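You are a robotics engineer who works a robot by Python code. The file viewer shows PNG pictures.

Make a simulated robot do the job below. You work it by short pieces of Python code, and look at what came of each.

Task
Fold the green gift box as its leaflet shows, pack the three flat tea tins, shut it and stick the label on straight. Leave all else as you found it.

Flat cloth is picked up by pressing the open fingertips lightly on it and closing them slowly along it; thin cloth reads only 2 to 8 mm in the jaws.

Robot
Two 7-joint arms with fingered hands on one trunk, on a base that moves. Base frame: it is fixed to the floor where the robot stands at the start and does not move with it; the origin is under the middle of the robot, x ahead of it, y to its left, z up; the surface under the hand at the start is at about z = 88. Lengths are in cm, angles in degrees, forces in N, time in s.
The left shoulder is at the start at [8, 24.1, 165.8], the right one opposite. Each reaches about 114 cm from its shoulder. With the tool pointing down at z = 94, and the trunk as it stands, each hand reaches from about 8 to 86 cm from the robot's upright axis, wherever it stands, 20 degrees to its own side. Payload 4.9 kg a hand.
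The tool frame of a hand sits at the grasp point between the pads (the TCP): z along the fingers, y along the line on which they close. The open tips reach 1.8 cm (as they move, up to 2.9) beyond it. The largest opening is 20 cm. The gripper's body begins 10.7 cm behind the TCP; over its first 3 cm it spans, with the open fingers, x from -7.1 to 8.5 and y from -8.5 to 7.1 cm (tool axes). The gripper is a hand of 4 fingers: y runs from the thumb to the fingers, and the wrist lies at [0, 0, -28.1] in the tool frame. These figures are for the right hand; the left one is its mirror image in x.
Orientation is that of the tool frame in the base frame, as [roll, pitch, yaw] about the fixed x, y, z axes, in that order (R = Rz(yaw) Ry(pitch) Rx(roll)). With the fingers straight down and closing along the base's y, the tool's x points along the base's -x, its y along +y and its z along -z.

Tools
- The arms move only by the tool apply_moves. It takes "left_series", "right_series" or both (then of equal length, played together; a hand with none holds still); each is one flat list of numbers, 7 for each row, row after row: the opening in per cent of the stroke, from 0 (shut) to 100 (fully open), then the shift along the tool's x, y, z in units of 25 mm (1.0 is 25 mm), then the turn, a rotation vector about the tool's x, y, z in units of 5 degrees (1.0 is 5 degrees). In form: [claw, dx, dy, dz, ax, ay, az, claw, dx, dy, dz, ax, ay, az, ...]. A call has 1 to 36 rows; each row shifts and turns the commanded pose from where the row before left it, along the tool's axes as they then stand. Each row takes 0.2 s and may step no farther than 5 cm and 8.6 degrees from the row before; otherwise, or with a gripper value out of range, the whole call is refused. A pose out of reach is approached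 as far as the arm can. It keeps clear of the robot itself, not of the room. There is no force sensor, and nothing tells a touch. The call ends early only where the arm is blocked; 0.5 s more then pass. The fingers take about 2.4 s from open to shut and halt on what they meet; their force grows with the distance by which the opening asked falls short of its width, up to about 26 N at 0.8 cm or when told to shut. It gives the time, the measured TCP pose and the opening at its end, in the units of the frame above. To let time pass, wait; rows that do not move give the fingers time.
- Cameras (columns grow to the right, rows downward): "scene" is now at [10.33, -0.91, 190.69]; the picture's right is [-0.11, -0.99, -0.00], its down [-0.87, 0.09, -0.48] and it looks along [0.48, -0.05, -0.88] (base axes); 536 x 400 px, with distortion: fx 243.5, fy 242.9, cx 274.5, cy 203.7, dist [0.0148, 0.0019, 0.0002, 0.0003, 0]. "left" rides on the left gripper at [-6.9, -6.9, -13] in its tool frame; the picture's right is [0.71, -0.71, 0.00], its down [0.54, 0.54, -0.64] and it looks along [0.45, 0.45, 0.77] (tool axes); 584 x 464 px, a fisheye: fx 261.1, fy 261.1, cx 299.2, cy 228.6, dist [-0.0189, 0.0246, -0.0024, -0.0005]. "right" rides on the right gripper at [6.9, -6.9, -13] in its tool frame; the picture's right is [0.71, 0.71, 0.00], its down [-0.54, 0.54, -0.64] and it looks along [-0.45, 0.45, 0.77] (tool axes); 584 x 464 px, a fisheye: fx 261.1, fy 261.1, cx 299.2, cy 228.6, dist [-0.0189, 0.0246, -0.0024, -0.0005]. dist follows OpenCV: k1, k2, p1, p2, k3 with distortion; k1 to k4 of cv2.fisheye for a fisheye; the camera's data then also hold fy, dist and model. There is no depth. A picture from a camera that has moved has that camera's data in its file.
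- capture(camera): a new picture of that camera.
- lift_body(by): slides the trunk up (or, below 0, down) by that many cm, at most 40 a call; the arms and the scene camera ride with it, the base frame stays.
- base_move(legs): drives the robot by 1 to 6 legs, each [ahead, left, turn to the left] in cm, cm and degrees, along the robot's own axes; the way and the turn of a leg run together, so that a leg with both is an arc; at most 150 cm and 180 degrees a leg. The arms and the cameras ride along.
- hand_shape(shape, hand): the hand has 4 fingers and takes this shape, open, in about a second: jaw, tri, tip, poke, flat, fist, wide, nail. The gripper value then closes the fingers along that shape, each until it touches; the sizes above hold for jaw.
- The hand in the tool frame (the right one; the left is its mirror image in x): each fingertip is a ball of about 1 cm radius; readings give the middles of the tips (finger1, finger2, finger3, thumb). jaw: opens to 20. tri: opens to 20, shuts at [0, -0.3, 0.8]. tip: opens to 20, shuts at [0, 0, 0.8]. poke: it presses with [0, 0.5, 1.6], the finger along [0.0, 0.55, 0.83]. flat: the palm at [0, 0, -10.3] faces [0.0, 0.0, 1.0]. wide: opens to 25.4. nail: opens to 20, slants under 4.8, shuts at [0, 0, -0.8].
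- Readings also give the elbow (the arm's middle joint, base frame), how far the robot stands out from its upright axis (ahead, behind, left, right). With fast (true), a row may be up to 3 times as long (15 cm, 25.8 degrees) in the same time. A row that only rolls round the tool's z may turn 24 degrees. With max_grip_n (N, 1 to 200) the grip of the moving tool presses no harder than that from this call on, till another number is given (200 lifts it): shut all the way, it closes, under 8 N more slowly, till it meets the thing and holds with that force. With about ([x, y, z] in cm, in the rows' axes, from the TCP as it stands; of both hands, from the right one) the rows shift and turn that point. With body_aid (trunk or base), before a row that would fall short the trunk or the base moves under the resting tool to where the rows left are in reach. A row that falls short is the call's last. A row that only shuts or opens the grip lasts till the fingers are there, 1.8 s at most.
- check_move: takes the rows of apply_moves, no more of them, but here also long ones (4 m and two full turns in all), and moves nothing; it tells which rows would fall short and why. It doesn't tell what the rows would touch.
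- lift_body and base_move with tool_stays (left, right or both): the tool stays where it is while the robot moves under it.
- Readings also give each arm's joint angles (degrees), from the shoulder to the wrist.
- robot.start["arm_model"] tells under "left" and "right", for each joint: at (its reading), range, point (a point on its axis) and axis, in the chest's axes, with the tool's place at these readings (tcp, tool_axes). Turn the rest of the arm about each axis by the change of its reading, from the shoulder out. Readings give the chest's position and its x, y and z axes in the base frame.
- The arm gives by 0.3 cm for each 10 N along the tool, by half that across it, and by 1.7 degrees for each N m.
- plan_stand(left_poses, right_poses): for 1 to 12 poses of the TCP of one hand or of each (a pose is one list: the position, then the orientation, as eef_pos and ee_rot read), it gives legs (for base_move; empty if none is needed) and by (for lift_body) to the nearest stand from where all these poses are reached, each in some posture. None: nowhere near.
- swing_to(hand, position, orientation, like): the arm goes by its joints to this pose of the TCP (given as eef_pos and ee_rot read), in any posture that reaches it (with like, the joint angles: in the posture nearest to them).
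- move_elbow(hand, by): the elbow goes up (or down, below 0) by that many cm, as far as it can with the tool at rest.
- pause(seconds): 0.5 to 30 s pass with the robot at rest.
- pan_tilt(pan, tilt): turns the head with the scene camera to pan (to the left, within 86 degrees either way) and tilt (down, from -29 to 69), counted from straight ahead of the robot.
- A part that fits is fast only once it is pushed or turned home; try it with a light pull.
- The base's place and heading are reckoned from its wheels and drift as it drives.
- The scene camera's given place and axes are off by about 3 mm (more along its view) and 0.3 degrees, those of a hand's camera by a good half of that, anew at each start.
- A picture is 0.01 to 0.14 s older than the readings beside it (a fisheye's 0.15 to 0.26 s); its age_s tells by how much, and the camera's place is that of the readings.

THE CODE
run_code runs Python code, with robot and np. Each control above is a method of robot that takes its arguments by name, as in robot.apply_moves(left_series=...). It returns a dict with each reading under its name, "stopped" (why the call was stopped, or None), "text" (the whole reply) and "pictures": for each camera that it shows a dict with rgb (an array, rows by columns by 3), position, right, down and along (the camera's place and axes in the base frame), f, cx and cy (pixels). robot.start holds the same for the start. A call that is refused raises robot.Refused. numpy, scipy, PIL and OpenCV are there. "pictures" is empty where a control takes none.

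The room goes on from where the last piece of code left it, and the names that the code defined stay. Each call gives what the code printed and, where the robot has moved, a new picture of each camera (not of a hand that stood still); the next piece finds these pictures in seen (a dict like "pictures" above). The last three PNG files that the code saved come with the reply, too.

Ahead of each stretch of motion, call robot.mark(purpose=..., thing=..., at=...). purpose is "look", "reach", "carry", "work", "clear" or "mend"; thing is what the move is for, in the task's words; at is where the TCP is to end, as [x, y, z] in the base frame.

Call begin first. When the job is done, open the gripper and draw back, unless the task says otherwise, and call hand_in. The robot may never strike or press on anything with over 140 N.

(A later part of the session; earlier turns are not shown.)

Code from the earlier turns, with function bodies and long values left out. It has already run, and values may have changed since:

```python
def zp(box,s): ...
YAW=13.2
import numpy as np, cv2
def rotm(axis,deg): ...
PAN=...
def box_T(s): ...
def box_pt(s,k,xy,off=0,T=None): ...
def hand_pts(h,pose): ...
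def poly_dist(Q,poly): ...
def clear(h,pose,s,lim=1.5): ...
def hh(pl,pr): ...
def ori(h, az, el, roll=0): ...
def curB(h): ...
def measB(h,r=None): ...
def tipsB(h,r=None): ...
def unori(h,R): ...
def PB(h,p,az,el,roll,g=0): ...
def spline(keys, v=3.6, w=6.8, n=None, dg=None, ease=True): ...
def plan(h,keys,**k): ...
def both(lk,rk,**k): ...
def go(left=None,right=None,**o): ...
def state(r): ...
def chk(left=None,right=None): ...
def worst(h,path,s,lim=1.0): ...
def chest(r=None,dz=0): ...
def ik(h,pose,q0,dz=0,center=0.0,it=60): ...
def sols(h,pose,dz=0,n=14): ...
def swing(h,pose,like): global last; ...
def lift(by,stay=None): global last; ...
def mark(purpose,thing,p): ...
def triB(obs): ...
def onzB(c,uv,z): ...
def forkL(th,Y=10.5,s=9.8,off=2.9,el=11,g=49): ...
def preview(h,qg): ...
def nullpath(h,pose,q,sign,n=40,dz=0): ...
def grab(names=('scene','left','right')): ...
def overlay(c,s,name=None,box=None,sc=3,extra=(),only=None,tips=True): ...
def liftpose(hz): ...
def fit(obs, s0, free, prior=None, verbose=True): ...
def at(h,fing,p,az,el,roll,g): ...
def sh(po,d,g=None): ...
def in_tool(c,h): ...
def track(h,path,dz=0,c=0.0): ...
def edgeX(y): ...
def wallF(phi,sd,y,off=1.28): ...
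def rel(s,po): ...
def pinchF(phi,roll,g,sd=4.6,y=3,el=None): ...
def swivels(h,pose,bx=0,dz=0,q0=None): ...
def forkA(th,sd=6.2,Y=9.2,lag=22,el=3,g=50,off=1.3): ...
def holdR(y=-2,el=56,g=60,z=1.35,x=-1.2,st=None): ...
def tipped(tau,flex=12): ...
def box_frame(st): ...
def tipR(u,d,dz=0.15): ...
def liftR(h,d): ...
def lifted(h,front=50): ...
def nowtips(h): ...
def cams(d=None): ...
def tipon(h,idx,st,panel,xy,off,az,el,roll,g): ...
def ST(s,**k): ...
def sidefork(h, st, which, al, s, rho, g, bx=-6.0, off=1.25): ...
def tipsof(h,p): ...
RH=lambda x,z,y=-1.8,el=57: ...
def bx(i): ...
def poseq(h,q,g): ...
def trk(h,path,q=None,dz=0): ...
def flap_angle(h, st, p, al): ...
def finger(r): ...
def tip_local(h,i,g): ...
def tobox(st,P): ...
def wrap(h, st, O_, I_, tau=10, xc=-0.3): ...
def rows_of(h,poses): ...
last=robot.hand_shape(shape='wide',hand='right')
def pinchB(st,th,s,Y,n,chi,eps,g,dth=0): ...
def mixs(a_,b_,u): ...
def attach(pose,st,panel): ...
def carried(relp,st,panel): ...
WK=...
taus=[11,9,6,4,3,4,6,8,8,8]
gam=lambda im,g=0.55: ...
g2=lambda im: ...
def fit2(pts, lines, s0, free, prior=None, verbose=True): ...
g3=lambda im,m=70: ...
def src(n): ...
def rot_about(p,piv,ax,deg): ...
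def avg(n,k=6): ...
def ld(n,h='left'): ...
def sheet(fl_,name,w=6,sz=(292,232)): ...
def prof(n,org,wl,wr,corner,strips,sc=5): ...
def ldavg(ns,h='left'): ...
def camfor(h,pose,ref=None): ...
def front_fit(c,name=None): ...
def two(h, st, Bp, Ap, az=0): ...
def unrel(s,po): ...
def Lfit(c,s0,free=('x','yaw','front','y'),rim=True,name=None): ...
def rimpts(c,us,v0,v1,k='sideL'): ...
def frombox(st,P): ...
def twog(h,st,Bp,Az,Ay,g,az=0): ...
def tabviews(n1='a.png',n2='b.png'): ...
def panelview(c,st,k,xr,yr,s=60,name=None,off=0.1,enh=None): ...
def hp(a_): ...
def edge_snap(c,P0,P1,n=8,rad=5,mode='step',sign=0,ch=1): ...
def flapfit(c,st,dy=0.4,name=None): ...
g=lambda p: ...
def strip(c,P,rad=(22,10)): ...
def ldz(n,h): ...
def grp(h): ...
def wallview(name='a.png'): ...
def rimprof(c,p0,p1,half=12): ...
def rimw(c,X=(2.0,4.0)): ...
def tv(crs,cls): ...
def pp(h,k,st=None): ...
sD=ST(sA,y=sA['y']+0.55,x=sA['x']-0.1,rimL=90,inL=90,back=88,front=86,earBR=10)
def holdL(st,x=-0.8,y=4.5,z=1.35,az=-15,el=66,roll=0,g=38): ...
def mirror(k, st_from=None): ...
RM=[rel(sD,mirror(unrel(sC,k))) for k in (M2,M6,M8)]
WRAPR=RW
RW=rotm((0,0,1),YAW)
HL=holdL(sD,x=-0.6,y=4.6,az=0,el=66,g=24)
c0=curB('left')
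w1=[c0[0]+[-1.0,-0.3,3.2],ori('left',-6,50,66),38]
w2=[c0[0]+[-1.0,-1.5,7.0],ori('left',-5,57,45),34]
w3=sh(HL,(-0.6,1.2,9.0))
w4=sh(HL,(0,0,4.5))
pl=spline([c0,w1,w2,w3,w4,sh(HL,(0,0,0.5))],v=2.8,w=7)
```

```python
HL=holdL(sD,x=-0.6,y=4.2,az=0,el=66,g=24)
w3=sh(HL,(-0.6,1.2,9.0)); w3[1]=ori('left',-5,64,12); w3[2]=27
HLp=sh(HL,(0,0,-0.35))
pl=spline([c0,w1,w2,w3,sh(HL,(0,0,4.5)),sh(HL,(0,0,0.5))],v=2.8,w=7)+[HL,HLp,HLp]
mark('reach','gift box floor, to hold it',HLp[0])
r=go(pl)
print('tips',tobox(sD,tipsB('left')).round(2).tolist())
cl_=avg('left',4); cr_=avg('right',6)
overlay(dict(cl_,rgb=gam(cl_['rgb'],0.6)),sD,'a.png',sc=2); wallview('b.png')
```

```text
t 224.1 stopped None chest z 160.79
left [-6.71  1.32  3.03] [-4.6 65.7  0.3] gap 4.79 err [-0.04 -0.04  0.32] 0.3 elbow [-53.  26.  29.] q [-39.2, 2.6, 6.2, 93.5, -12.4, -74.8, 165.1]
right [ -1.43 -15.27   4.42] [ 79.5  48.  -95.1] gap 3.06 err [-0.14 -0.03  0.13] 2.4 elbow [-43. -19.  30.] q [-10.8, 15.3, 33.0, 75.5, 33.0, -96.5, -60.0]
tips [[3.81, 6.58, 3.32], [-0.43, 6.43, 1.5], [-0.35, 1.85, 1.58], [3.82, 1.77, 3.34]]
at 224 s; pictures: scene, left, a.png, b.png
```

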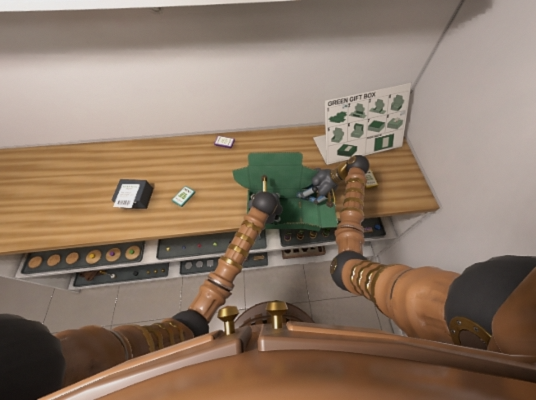

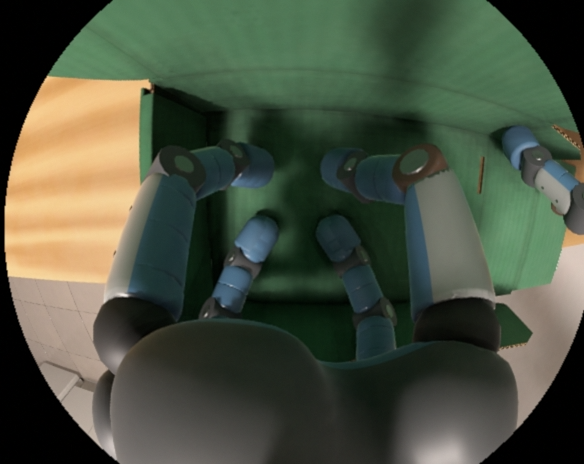

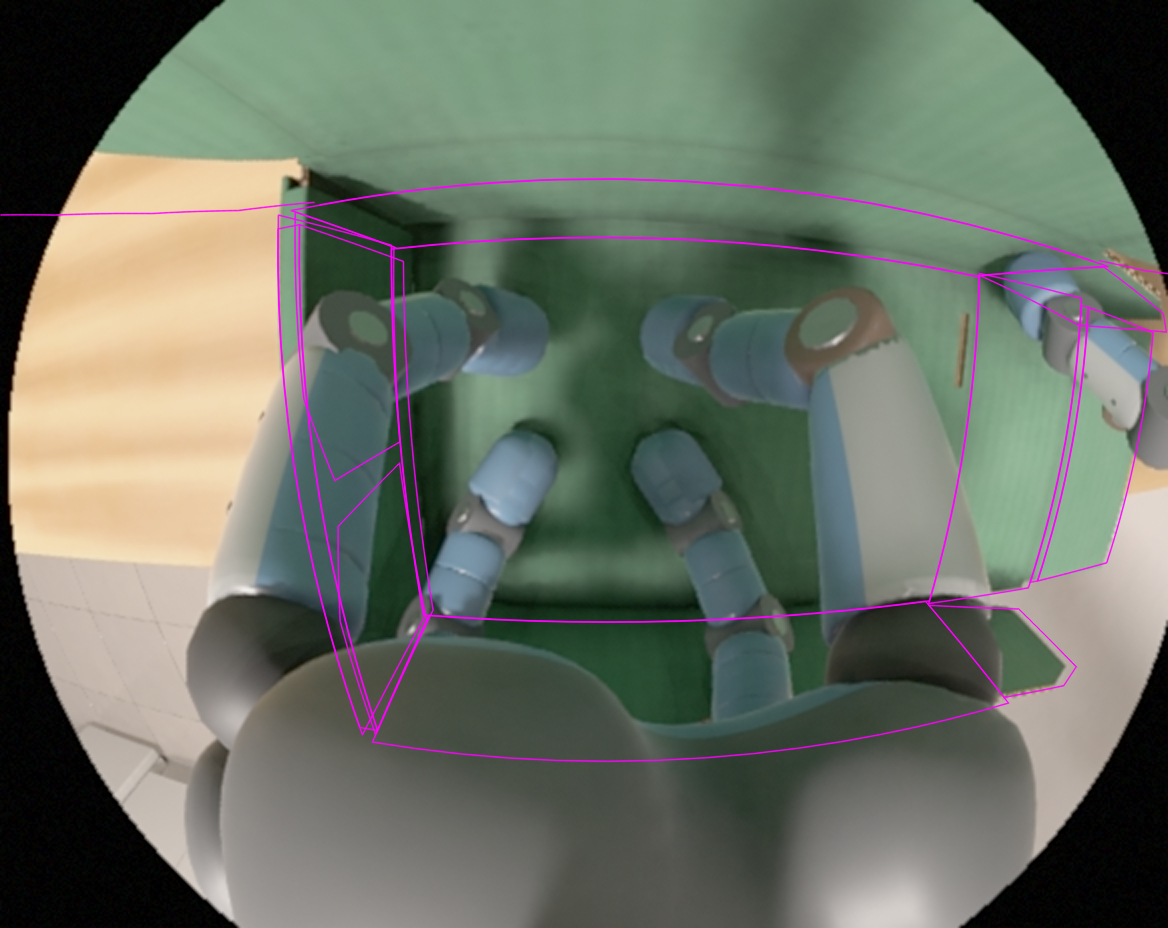

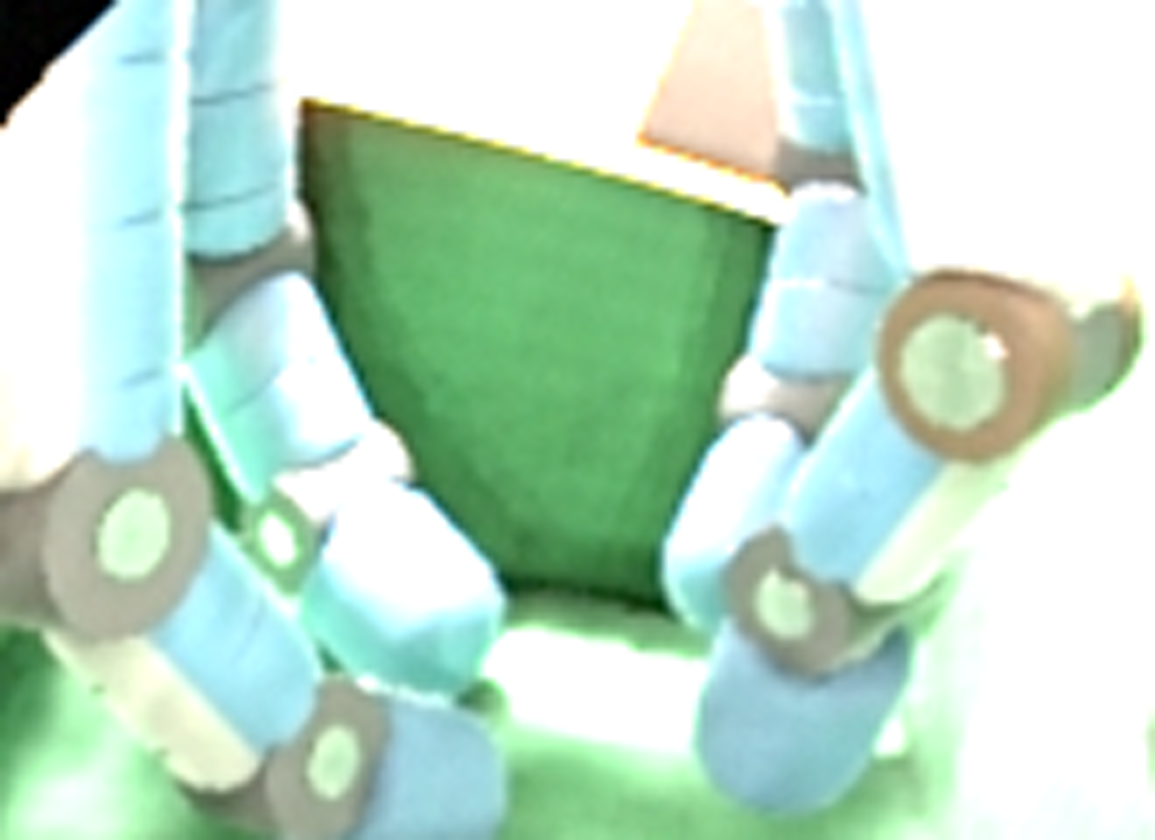

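```python
def slotlines(st,sg=-1):
    return [[box_pt(st,'base',p,0.1) for p in((sx*2.45,sg*11.03),(sx*5.6,sg*11.03),(sx*5.6,sg*11.5),(sx*2.45,sg*11.5),(sx*2.45,sg*11.03))] for sx in(1,-1)]
overlay(dict(cr_,rgb=gam(cr_['rgb'],0.7)),sD,'a.png',sc=3,extra=slotlines(sD))
overlay(dict(cl_,rgb=gam(cl_['rgb'],0.6)),sD,'b.png',box=(400,100,584,380),sc=5,extra=slotlines(sD))
cs_=avg('scene',6); overlay(dict(cs_,rgb=gam(cs_['rgb'],0.8)),sD,'c.png',box=(220,140,360,245),sc=10)
```

```text
at 224 s; pictures: a.png, b.png, c.png
```

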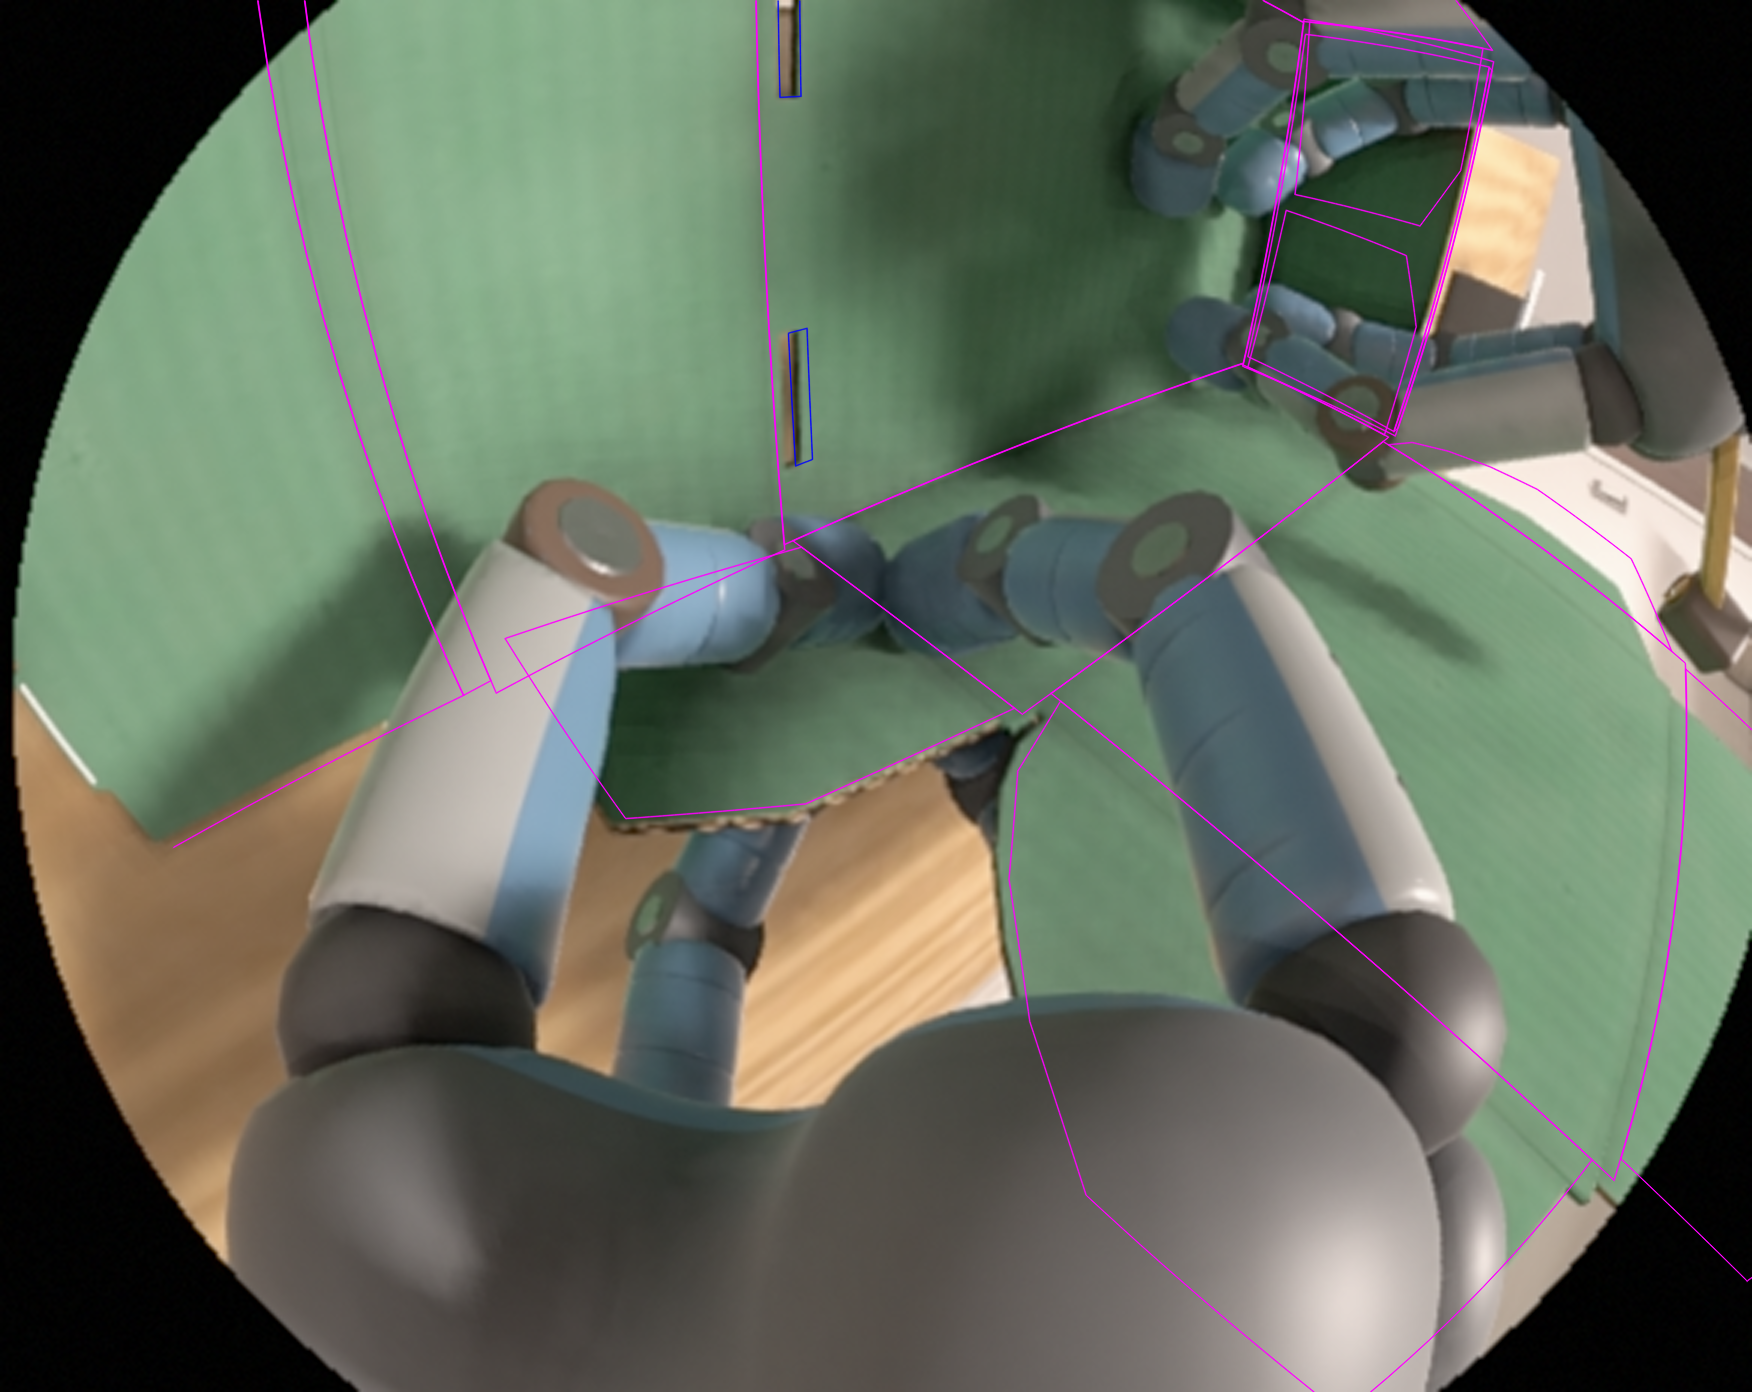

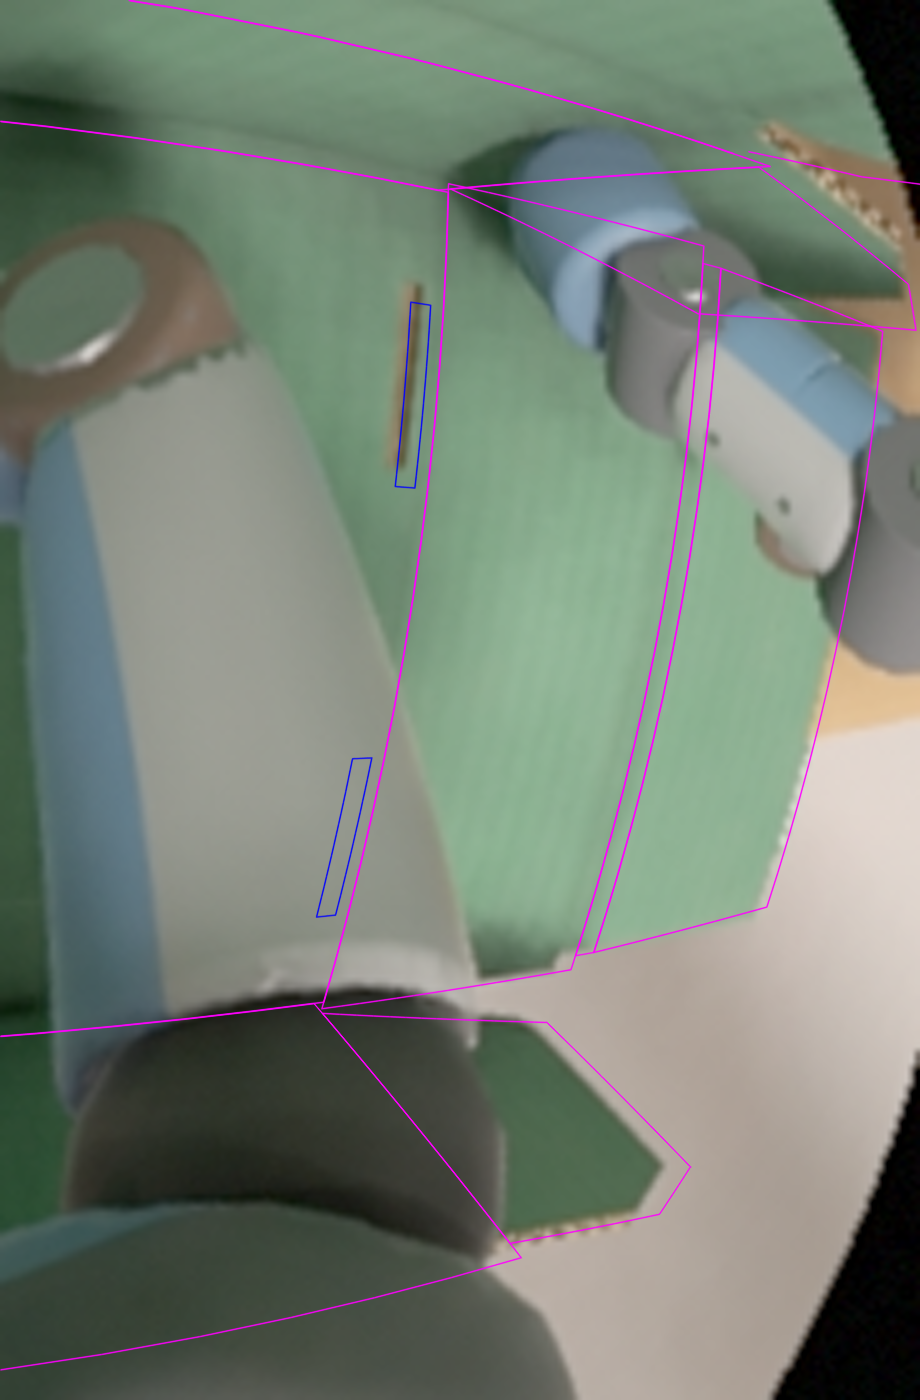

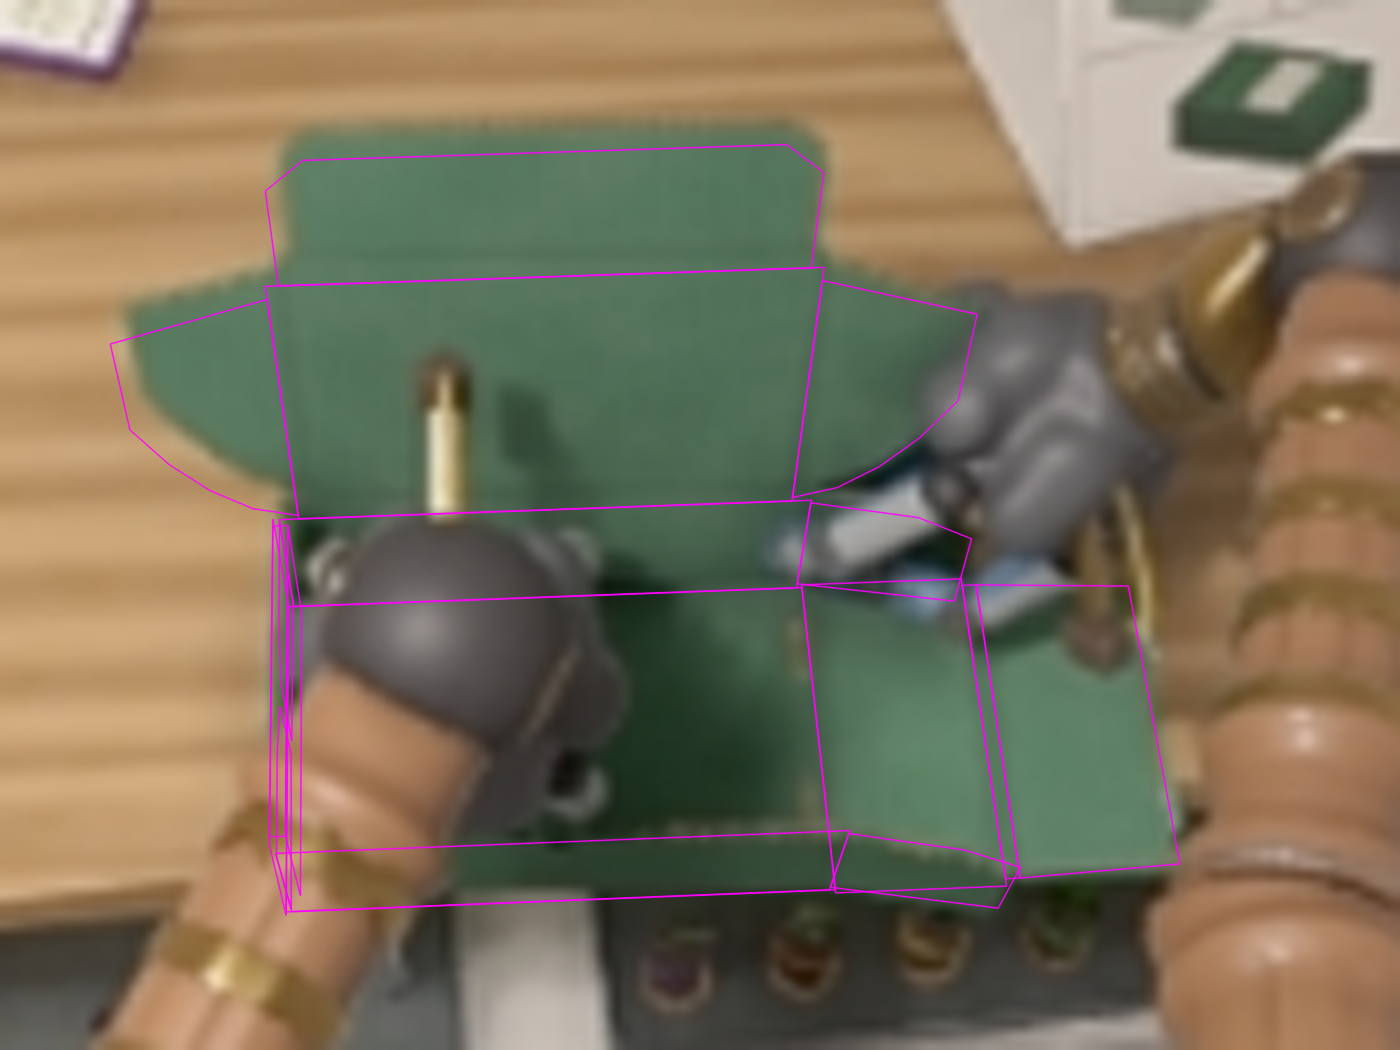

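```python
fr_=zp((0,0),3); fl5=zp((400,100),5); fl2=zp((0,0),2)
ptsR=[(cr_,fr_(789,335),'base',(2.45,-11.27)),(cr_,fr_(793,464),'base',(5.6,-11.27)),(cr_,fr_(788,96),'base',(-2.45,-11.27)),(cr_,fr_(158,842),'inR',(7.03,-27.05)),(cr_,fr_(1042,713),'back',(14.85,-10.8)),(cr_,fr_(1592,1188),'lid',(29.85,-10.5))]
ptsL=[(cl_,fl5(413,284),'base',(5.6,-11.27)),(cl_,fl5(395,467),'base',(2.45,-11.27)),(cl_,fl5(553,968),'sideR',(-7.75,-19.35)),(cl_,fl2(295,177),'rimL',(7.4,19.67)),(cl_,fl2(412,222),'base',(7.5,11.1))]
lnL=[(cl_,fl2(600,607),'base',(-7.5,-11),(-7.5,11),0.1),(cl_,fl2(800,233),'base',(7.5,-11),(7.5,11),0.1)]
fit2(ptsR,[],sD,['x','y','yaw','back','lid'])
fit2(ptsL,lnL,sD,['x','y','yaw'])
sE=fit2(ptsR+ptsL,lnL,sD,['x','y','yaw','back','lid'])
print(tobox(sE,tipsB('right')).round(2).tolist())
```

```text
{'x': -8.0, 'y': -2.8, 'yaw': -6.2, 'back': 85.2, 'lid': -1.0}
[0.4, -1.0, 0.6, 0.2, -0.4, 0.8, -0.4, 0.1, -0.9, -0.2, -0.2, -0.5]
{'x': -7.5, 'y': -2.6, 'yaw': -7.2}
[0.9, 0.1, 0.5, -0.0, 0.5, 0.7, -1.6, 0.9, 0.3, -1.9, -2.0, 0.3]
{'x': -7.6, 'y': -2.7, 'yaw': -7.1, 'back': 86.7, 'lid': -2.4}
[2.1, 1.6, 1.6, 2.5, 2.5, 4.1, -0.1, -0.8, -0.4, -0.1, -0.2, -0.5, 1.8, 1.1, 1.5, 1.0, 1.1, 1.0, 0.3, 2.7, 1.8, -0.6, -1.0, 1.4]
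[[6.88, -11.12, 4.9], [8.55, -11.18, 5.01], [8.49, -12.24, 3.96], [6.75, -12.37, 3.51]]
at 224 s; pictures: none, as the robot has not moved
```

```python
sE=ST(sE,x=-7.95,y=-2.75,yaw=-6.5,back=86,lid=-2,earBR=8,earFR=-10,front=86)
mR=measB('right'); R1=[mR[0]+[0.05,0,0.0],mR[1],32]
mark('clear','back wall of the gift box',R1[0])
r=go(None,[R1]*6)
print('tips',tobox(sE,tipsB('right')).round(2).tolist(), 'model',tobox(sE,tipsof('right',R1)).round(2).tolist(),r['right_fingertips'])
cl_=avg('left',4); cr_=avg('right',4)
overlay(dict(cr_,rgb=gam(cr_['rgb'],0.7)),sE,'a.png',sc=2,extra=slotlines(sE))
overlay(dict(cl_,rgb=gam(cl_['rgb'],0.6)),sE,'b.png',sc=2,extra=slotlines(sE))
```

```text
t 225.9 stopped None chest z 160.89
left [-6.47  1.38  3.12] [-4.5 65.6  0.3] gap 4.73 err [0.2  0.03 0.41] 0.5 elbow [-53.  26.  28.] q [-39.2, 2.7, 6.2, 93.7, -12.5, -75.0, 165.1]
right [ -1.45 -15.35   4.27] [ 79.6  47.9 -95. ] gap 6.41 err [-0.07 -0.09 -0.15] 0.1 elbow [-44. -19.  31.] q [-10.6, 15.2, 33.1, 75.5, 33.1, -96.7, -60.1]
tips [[4.89, -9.07, 5.38], [10.74, -9.12, 5.75], [10.89, -13.45, 1.93], [5.1, -13.53, 1.53]] model [[4.91, -8.93, 5.63], [10.83, -8.96, 5.98], [11.05, -13.38, 2.02], [5.12, -13.36, 1.67]] [[4.1, -0.04, 0.85], [-0.05, 4.1, 0.82], [-4.09, -0.03, 0.76], [-0.07, -4.21, 0.74]]
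at 226 s; pictures: scene, right, a.png, b.png
```

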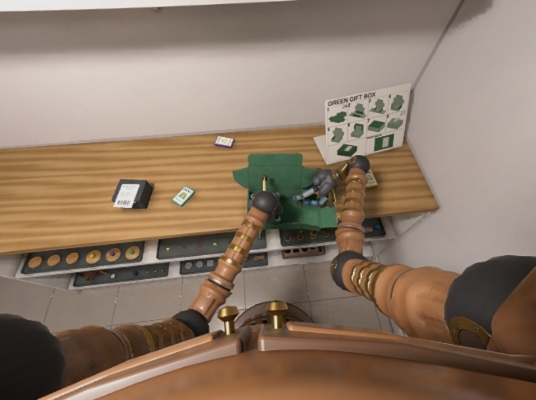

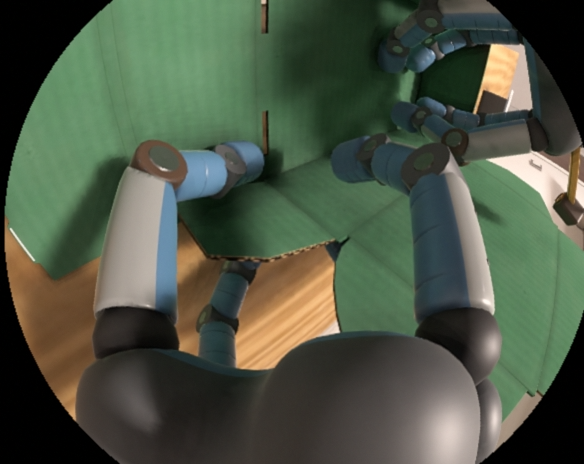

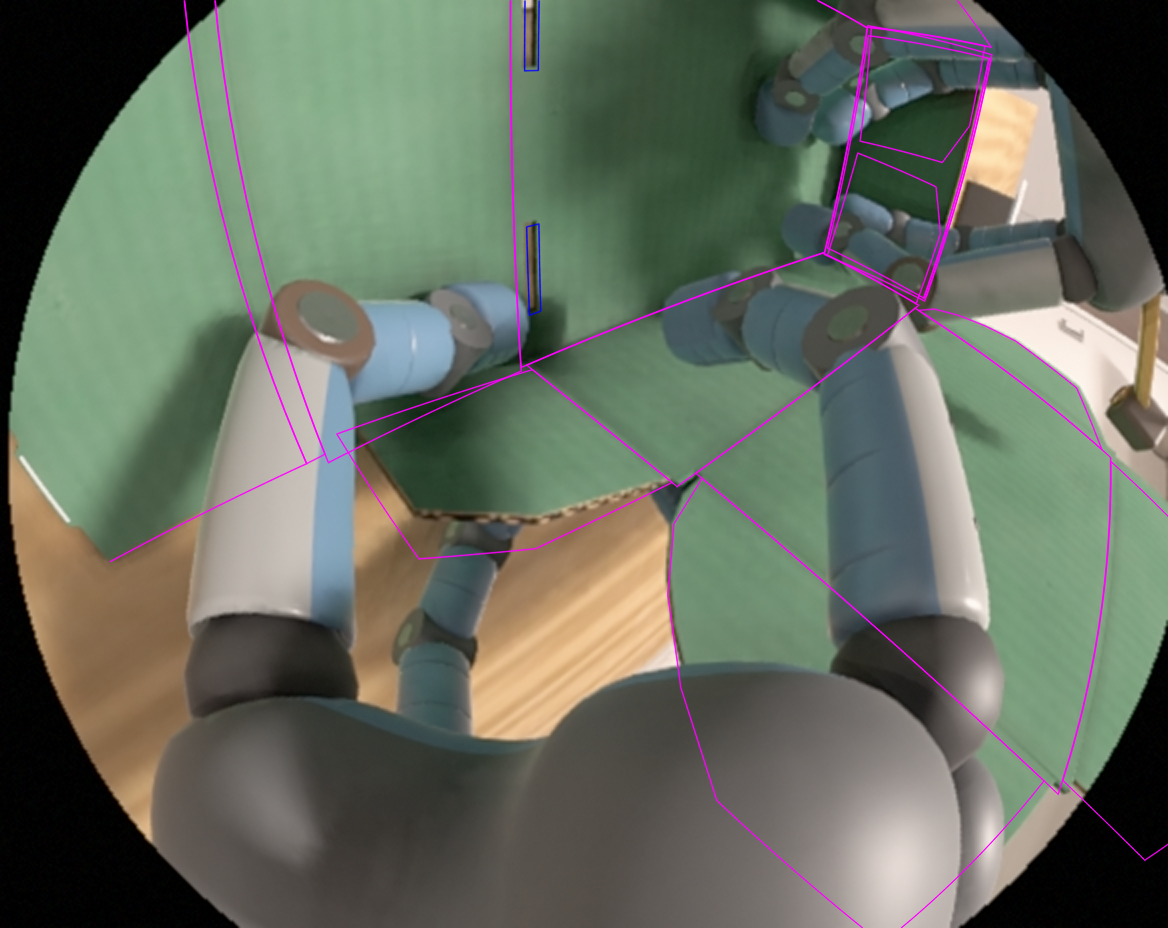

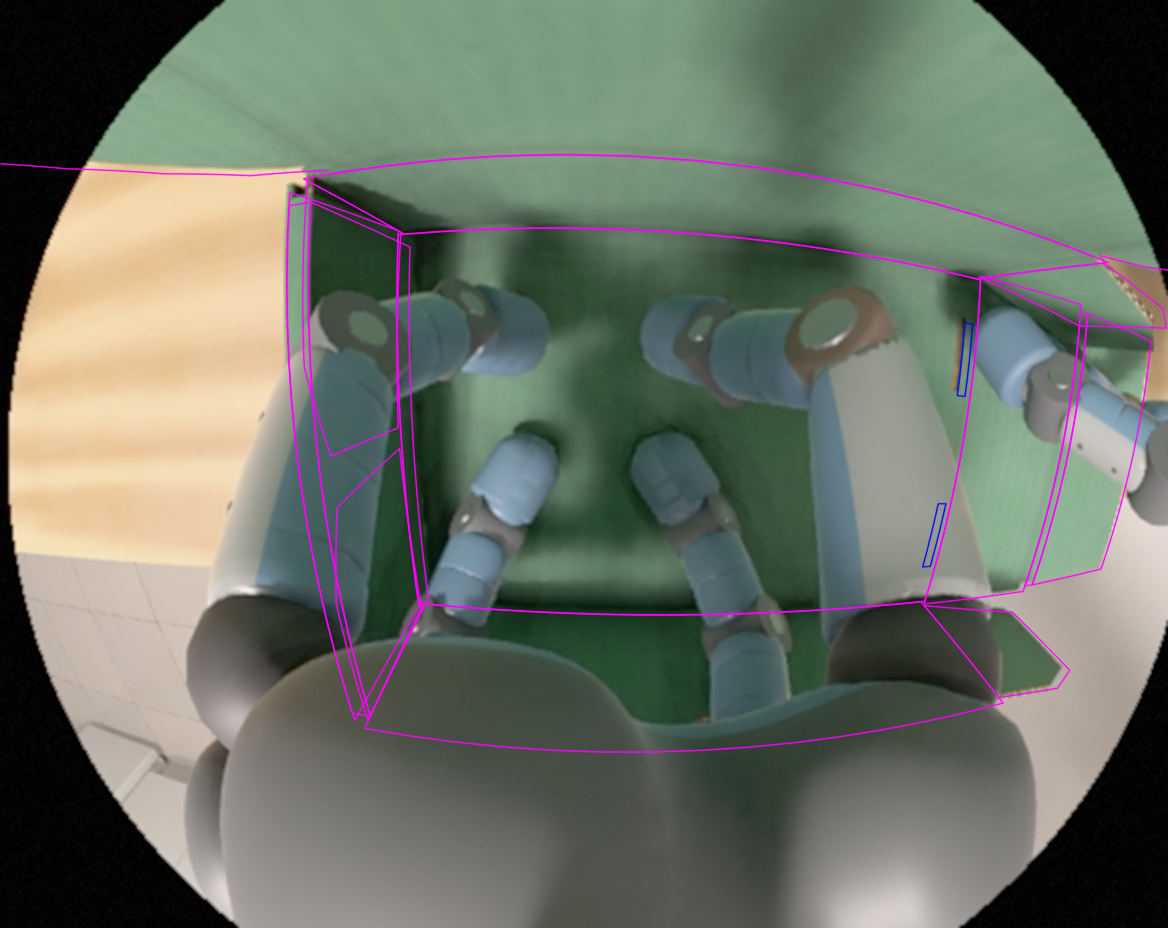

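```python
def tipsC(h,st,p,az,el,roll,g=0):
    R=ori(h,az,el,roll); return rel(st,[np.array(p,float)-R@[0,0,0.8],R,g])
def pushed(h,path,st,k,th0):
    # angle to which the path drives panel k (pushing it to larger angles), row by row
    th=th0; out=[]
    for p in path:
        C_,r_=hand_pts(h,p)
        for it in range(200):
            R_,t_=box_T(ST(st,**{k:th}))[k]; d=(poly_dist((C_-t_)@R_,PAN[k][1])-r_-0.1).min()
            if d>=0: break
            th+=1
        out.append(th)
    return out
def arcp(k,psi,rad,z):
    sx=1 if k=='B' else -1; t=np.radians(psi); return (sx*(7.85-rad*np.sin(t)),-11.6-rad*np.cos(t),z)
c0=curB('right'); u0=unrel(sE,c0); print(u0[0],unori('right',u0[1]))
KB_=[tipsC('right',sE,(7.9,-17.5,4.2),86,47,-95,32),tipsC('right',sE,(8.4,-23.0,4.6),87,44,-94,26),tipsC('right',sE,(10.2,-22.0,4.2),88,40,-92,6),tipsC('right',sE,(9.6,-18.6,3.9),88,38,-90,0),
     tipsC('right',sE,arcp('B',20,5.9,3.8),86,38,-90),tipsC('right',sE,arcp('B',55,5.8,3.8),78,40,-90),tipsC('right',sE,arcp('B',90,5.7,3.8),66,44,-90),tipsC('right',sE,arcp('B',120,5.7,3.8),52,48,-90),tipsC('right',sE,arcp('B',139,5.7,3.8),42,52,-90)]
pB=spline([c0]+KB_,v=2.3,w=6,dg=9)
sE=ST(sE,earBR=16); th_=pushed('right',pB,sE,'earBR',16); print(len(pB),th_)
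for i,p in enumerate(pB): print(i,round(p[2]),clear('right',p,ST(sE,earBR=th_[i]),0.9),hh(HLp,p))
Q,E,err,mg=trk('right',pB); print(Q[-1].round(0),err,mg); chk(None,pB)
```

```text
[  7.94076417 -11.69215569   4.42      ] [ 86.   48.  -95.1]
21 [16, 16, 33, 53, 53, 53, 53, 53, 53, 53, 53, 53, 68, 85, 101, 113, 124, 135, 144, 152, 159]
0 32 {'dustR': (-0.43, 57), 'earBR': (0.62, 55), 'sideR': (0.46, 55), 'table': (0.74, 55)} 8.1
1 32 {'dustR': (0.78, 57), 'earBR': (0.25, 55), 'sideR': (0.55, 55), 'table': (0.83, 55)} 9.7
2 32 {'earBR': (0.14, 55), 'sideR': (0.64, 55), 'rimR': (0.9, 54)} 11.4
3 32 {'earBR': (0.05, 12), 'sideR': (0.87, 55), 'rimR': (0.75, 55), 'inR': (0.75, 55)} 13.3
4 31 {} 16.0
5 28 {} 18.4
6 23 {} 19.0
7 12 {} 19.6
8 4 {} 19.4
9 0 {} 17.1
10 0 {} 15.7
11 0 {} 14.5
12 0 {'earBR': (0.12, 13)} 13.0
13 0 {'earBR': (0.06, 13)} 11.4
14 0 {'earBR': (0.08, 13)} 9.3
15 0 {'earBR': (0.06, 13)} 7.6
16 0 {'earBR': (0.03, 27)} 6.3
17 0 {'earBR': (0.05, 27)} 5.2
18 0 {'earBR': (0.09, 27)} 4.2
19 0 {'earBR': (0.1, 27)} 3.5
20 0 {'earBR': (0.1, 27)} 2.6
[-27.  -8.  25. 101.  26. -63.   6.] 9.599418428120302e-07 10.15421053059137
every row is in reach
right fingertips at the last pose, as now bent (base frame): [[67.6, -7.9, 93.5], [72.0, -11.8, 93.5], [69.0, -15.2, 90.0], [64.5, -11.4, 89.9]]
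at 226 s; pictures: scene
```

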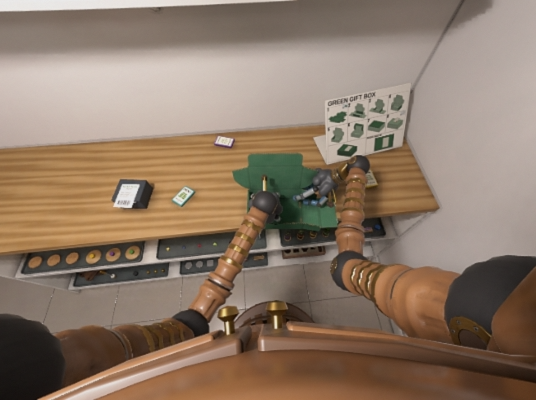

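```python
KB_[0]=tipsC('right',sE,(7.1,-17.5,4.3),86,47,-95,32); KB_[1]=tipsC('right',sE,(7.6,-23.2,4.6),87,44,-94,26)
pB=spline([c0]+KB_,v=2.3,w=6,dg=9); th_=pushed('right',pB,sE,'earBR',16); print(th_, worst('right',pB[:10],sE,0.6))
mark('work','back right ear of the gift box',pB[-1][0])
r=go(None,pB)
print('tips',tobox(sE,tipsB('right')).round(2).tolist())
cl_=avg('left',4); cr_=avg('right',4); sv=ST(sE,earBR=th_[-1])
overlay(dict(cr_,rgb=gam(cr_['rgb'],0.6)),sv,'a.png',sc=2)
overlay(dict(cl_,rgb=gam(cl_['rgb'],0.6)),sv,'b.png',sc=2)
```

```text
[16, 16, 16, 16, 16, 16, 16, 16, 16, 16, 22, 44, 67, 85, 101, 113, 124, 135, 144, 152, 159] {'dustR': (-0.36, 58, 0), 'sideR': (0.51, 55, 0), 'earBR': (0.48, 55, 2)}
t 230.6 stopped None chest z 160.81
left [-6.46  1.34  3.15] [-5.  65.6  0. ] gap 4.82 err [ 0.2  -0.01  0.44] 0.4 elbow [-53.  26.  29.] q [-39.1, 2.7, 6.3, 93.6, -12.2, -74.8, 164.9]
right [ -5.18 -10.78   4.4 ] [ 35.3  51.9 -90.1] gap 0.0 err [-0.09 -0.03 -0.03] 0.1 elbow [-61. -21.  28.] q [-22.2, -8.8, 20.3, 101.9, 26.0, -62.6, 5.7]
tips [[4.07, -6.59, 4.1], [5.04, -7.41, 4.07], [4.15, -8.05, 3.26], [3.26, -7.14, 3.3]]
at 231 s; pictures: scene, right, a.png, b.png
```

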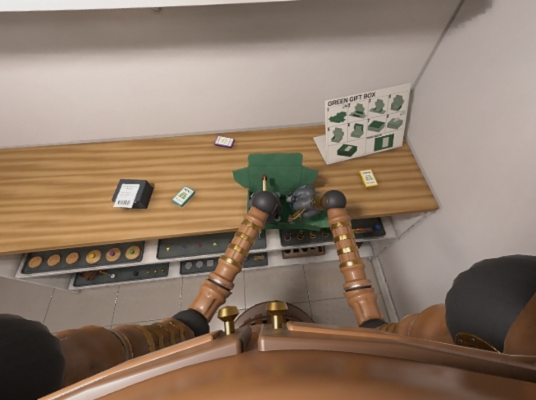

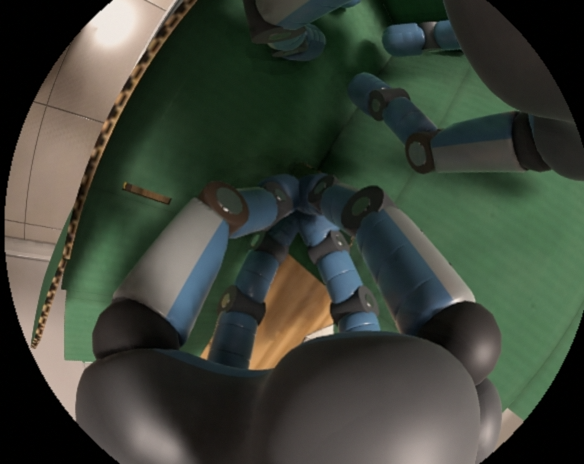

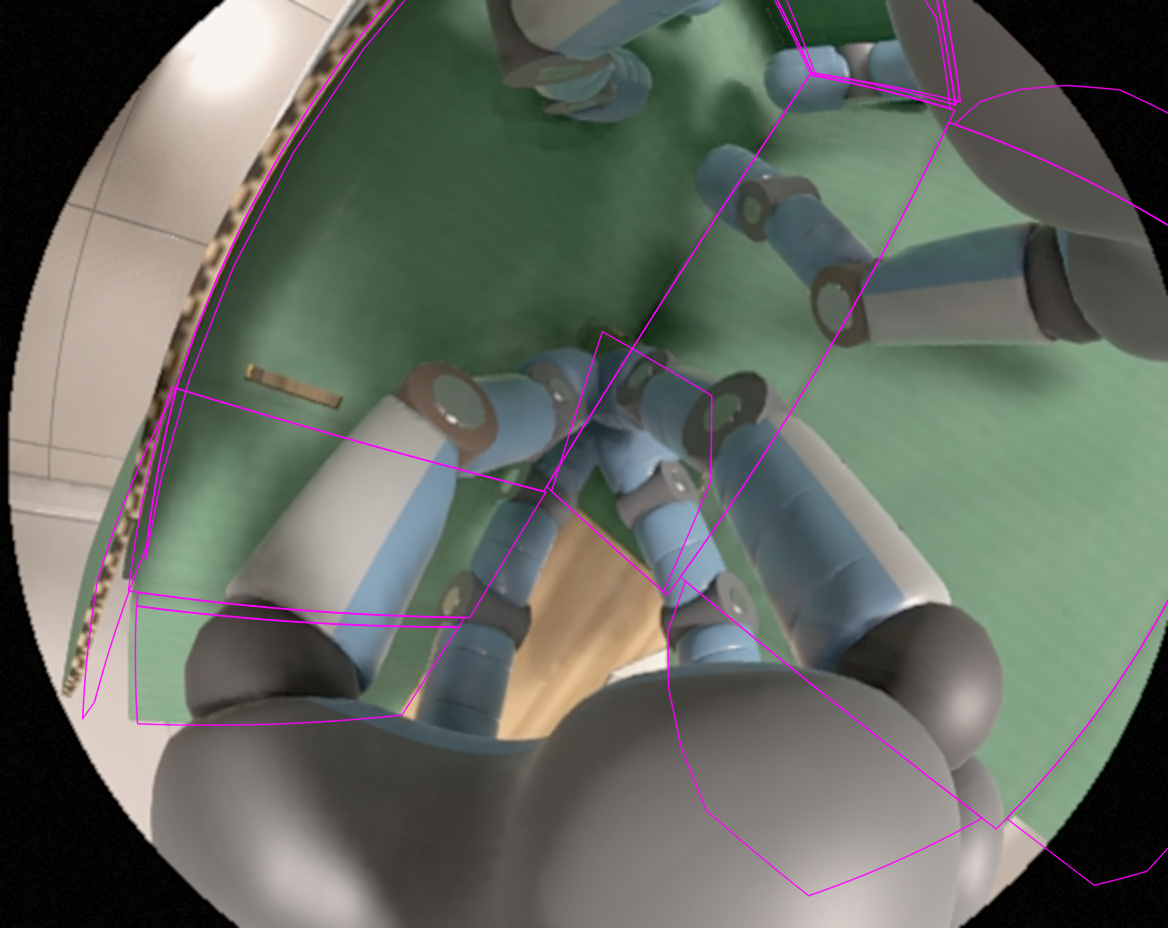

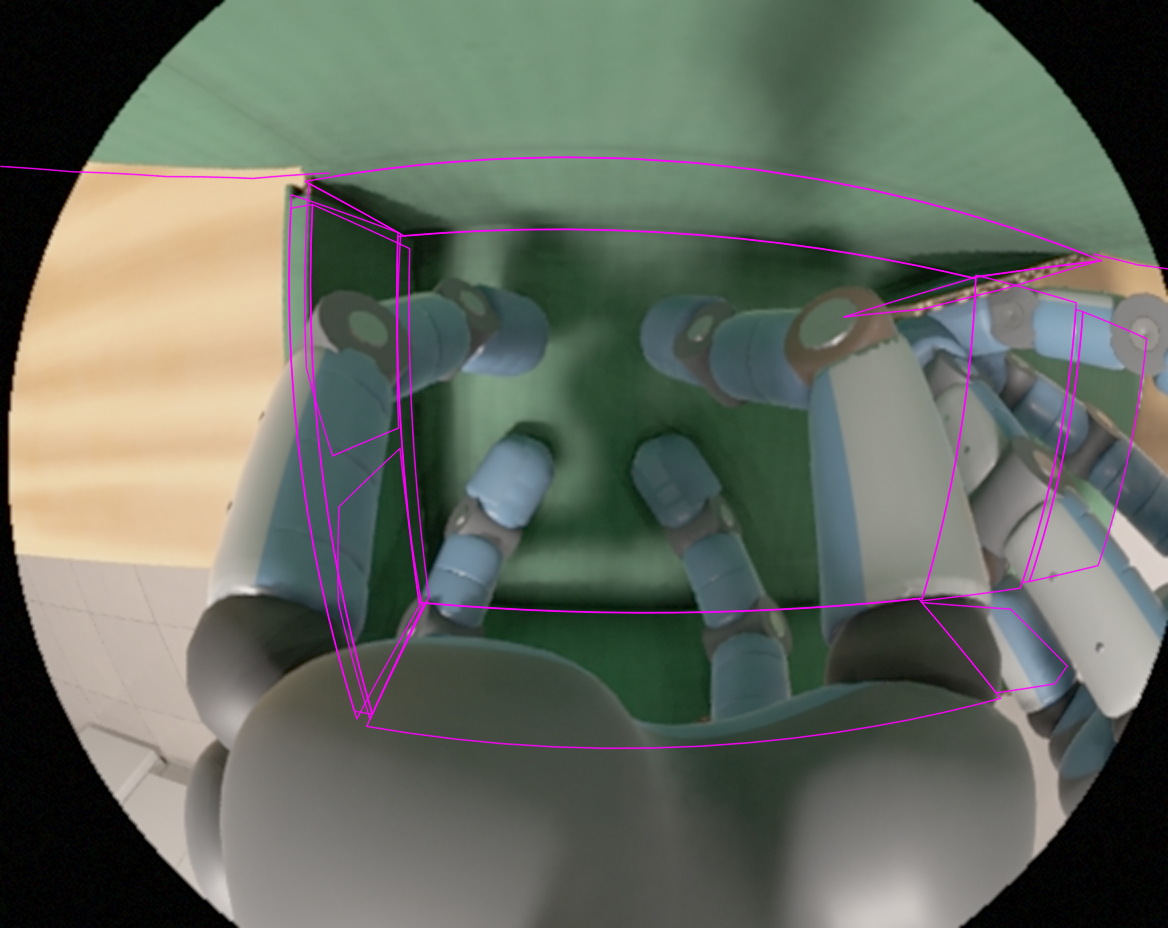

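```python
c0=curB('right')
KF0=[tipsC('right',sE,arcp('B',112,5.7,3.8),54,48,-90),tipsC('right',sE,arcp('B',75,5.8,3.8),68,44,-90),tipsC('right',sE,(0.3,-17.0,4.0),80,40,-90),tipsC('right',sE,(-6.0,-21.8,4.2),86,38,-90),tipsC('right',sE,(-11.2,-20.8,4.2),88,38,-90),tipsC('right',sE,(-11.9,-17.2,4.2),90,39,-90)]
pF0=spline([c0]+KF0,v=3.0,w=6.5)
print(len(pF0),worst('right',pF0[5:],ST(sE,earBR=80),1.2)); chk(None,pF0)
mark('reach','front right ear of the gift box',pF0[-1][0])
r=go(None,pF0)
cl_=avg('left',4); cr_=avg('right',4); sv=ST(sE,earBR=85)
overlay(dict(cr_,rgb=gam(cr_['rgb'],0.6)),sv,'a.png',sc=2)
overlay(dict(cl_,rgb=gam(cl_['rgb'],0.6)),sv,'b.png',box=(400,100,584,380),sc=5)
```

```text
13 {'earBR': (0.79, 13, 0), 'earFR': (0.25, 23, 7)}
every row is in reach
right fingertips at the last pose, as now bent (base frame): [[53.0, -22.8, 92.6], [54.2, -22.6, 92.6], [54.2, -23.5, 91.7], [53.0, -23.7, 91.7]]
t 234.3 stopped None chest z 160.76
left [-6.64  1.37  3.21] [-4.8 65.5  0.2] gap 4.79 err [0.03 0.02 0.5 ] 0.5 elbow [-53.  26.  28.] q [-39.1, 2.8, 6.3, 93.6, -12.2, -75.0, 164.8]
right [-21.77 -19.11   4.79] [ 83.1  38.9 -90.3] gap 0.0 err [ 0.02 -0.    0.09] 0.3 elbow [-61. -22.  28.] q [-11.7, -7.6, 37.6, 94.0, 53.5, -104.2, -59.9]
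at 234 s; pictures: scene, right, a.png, b.png
```

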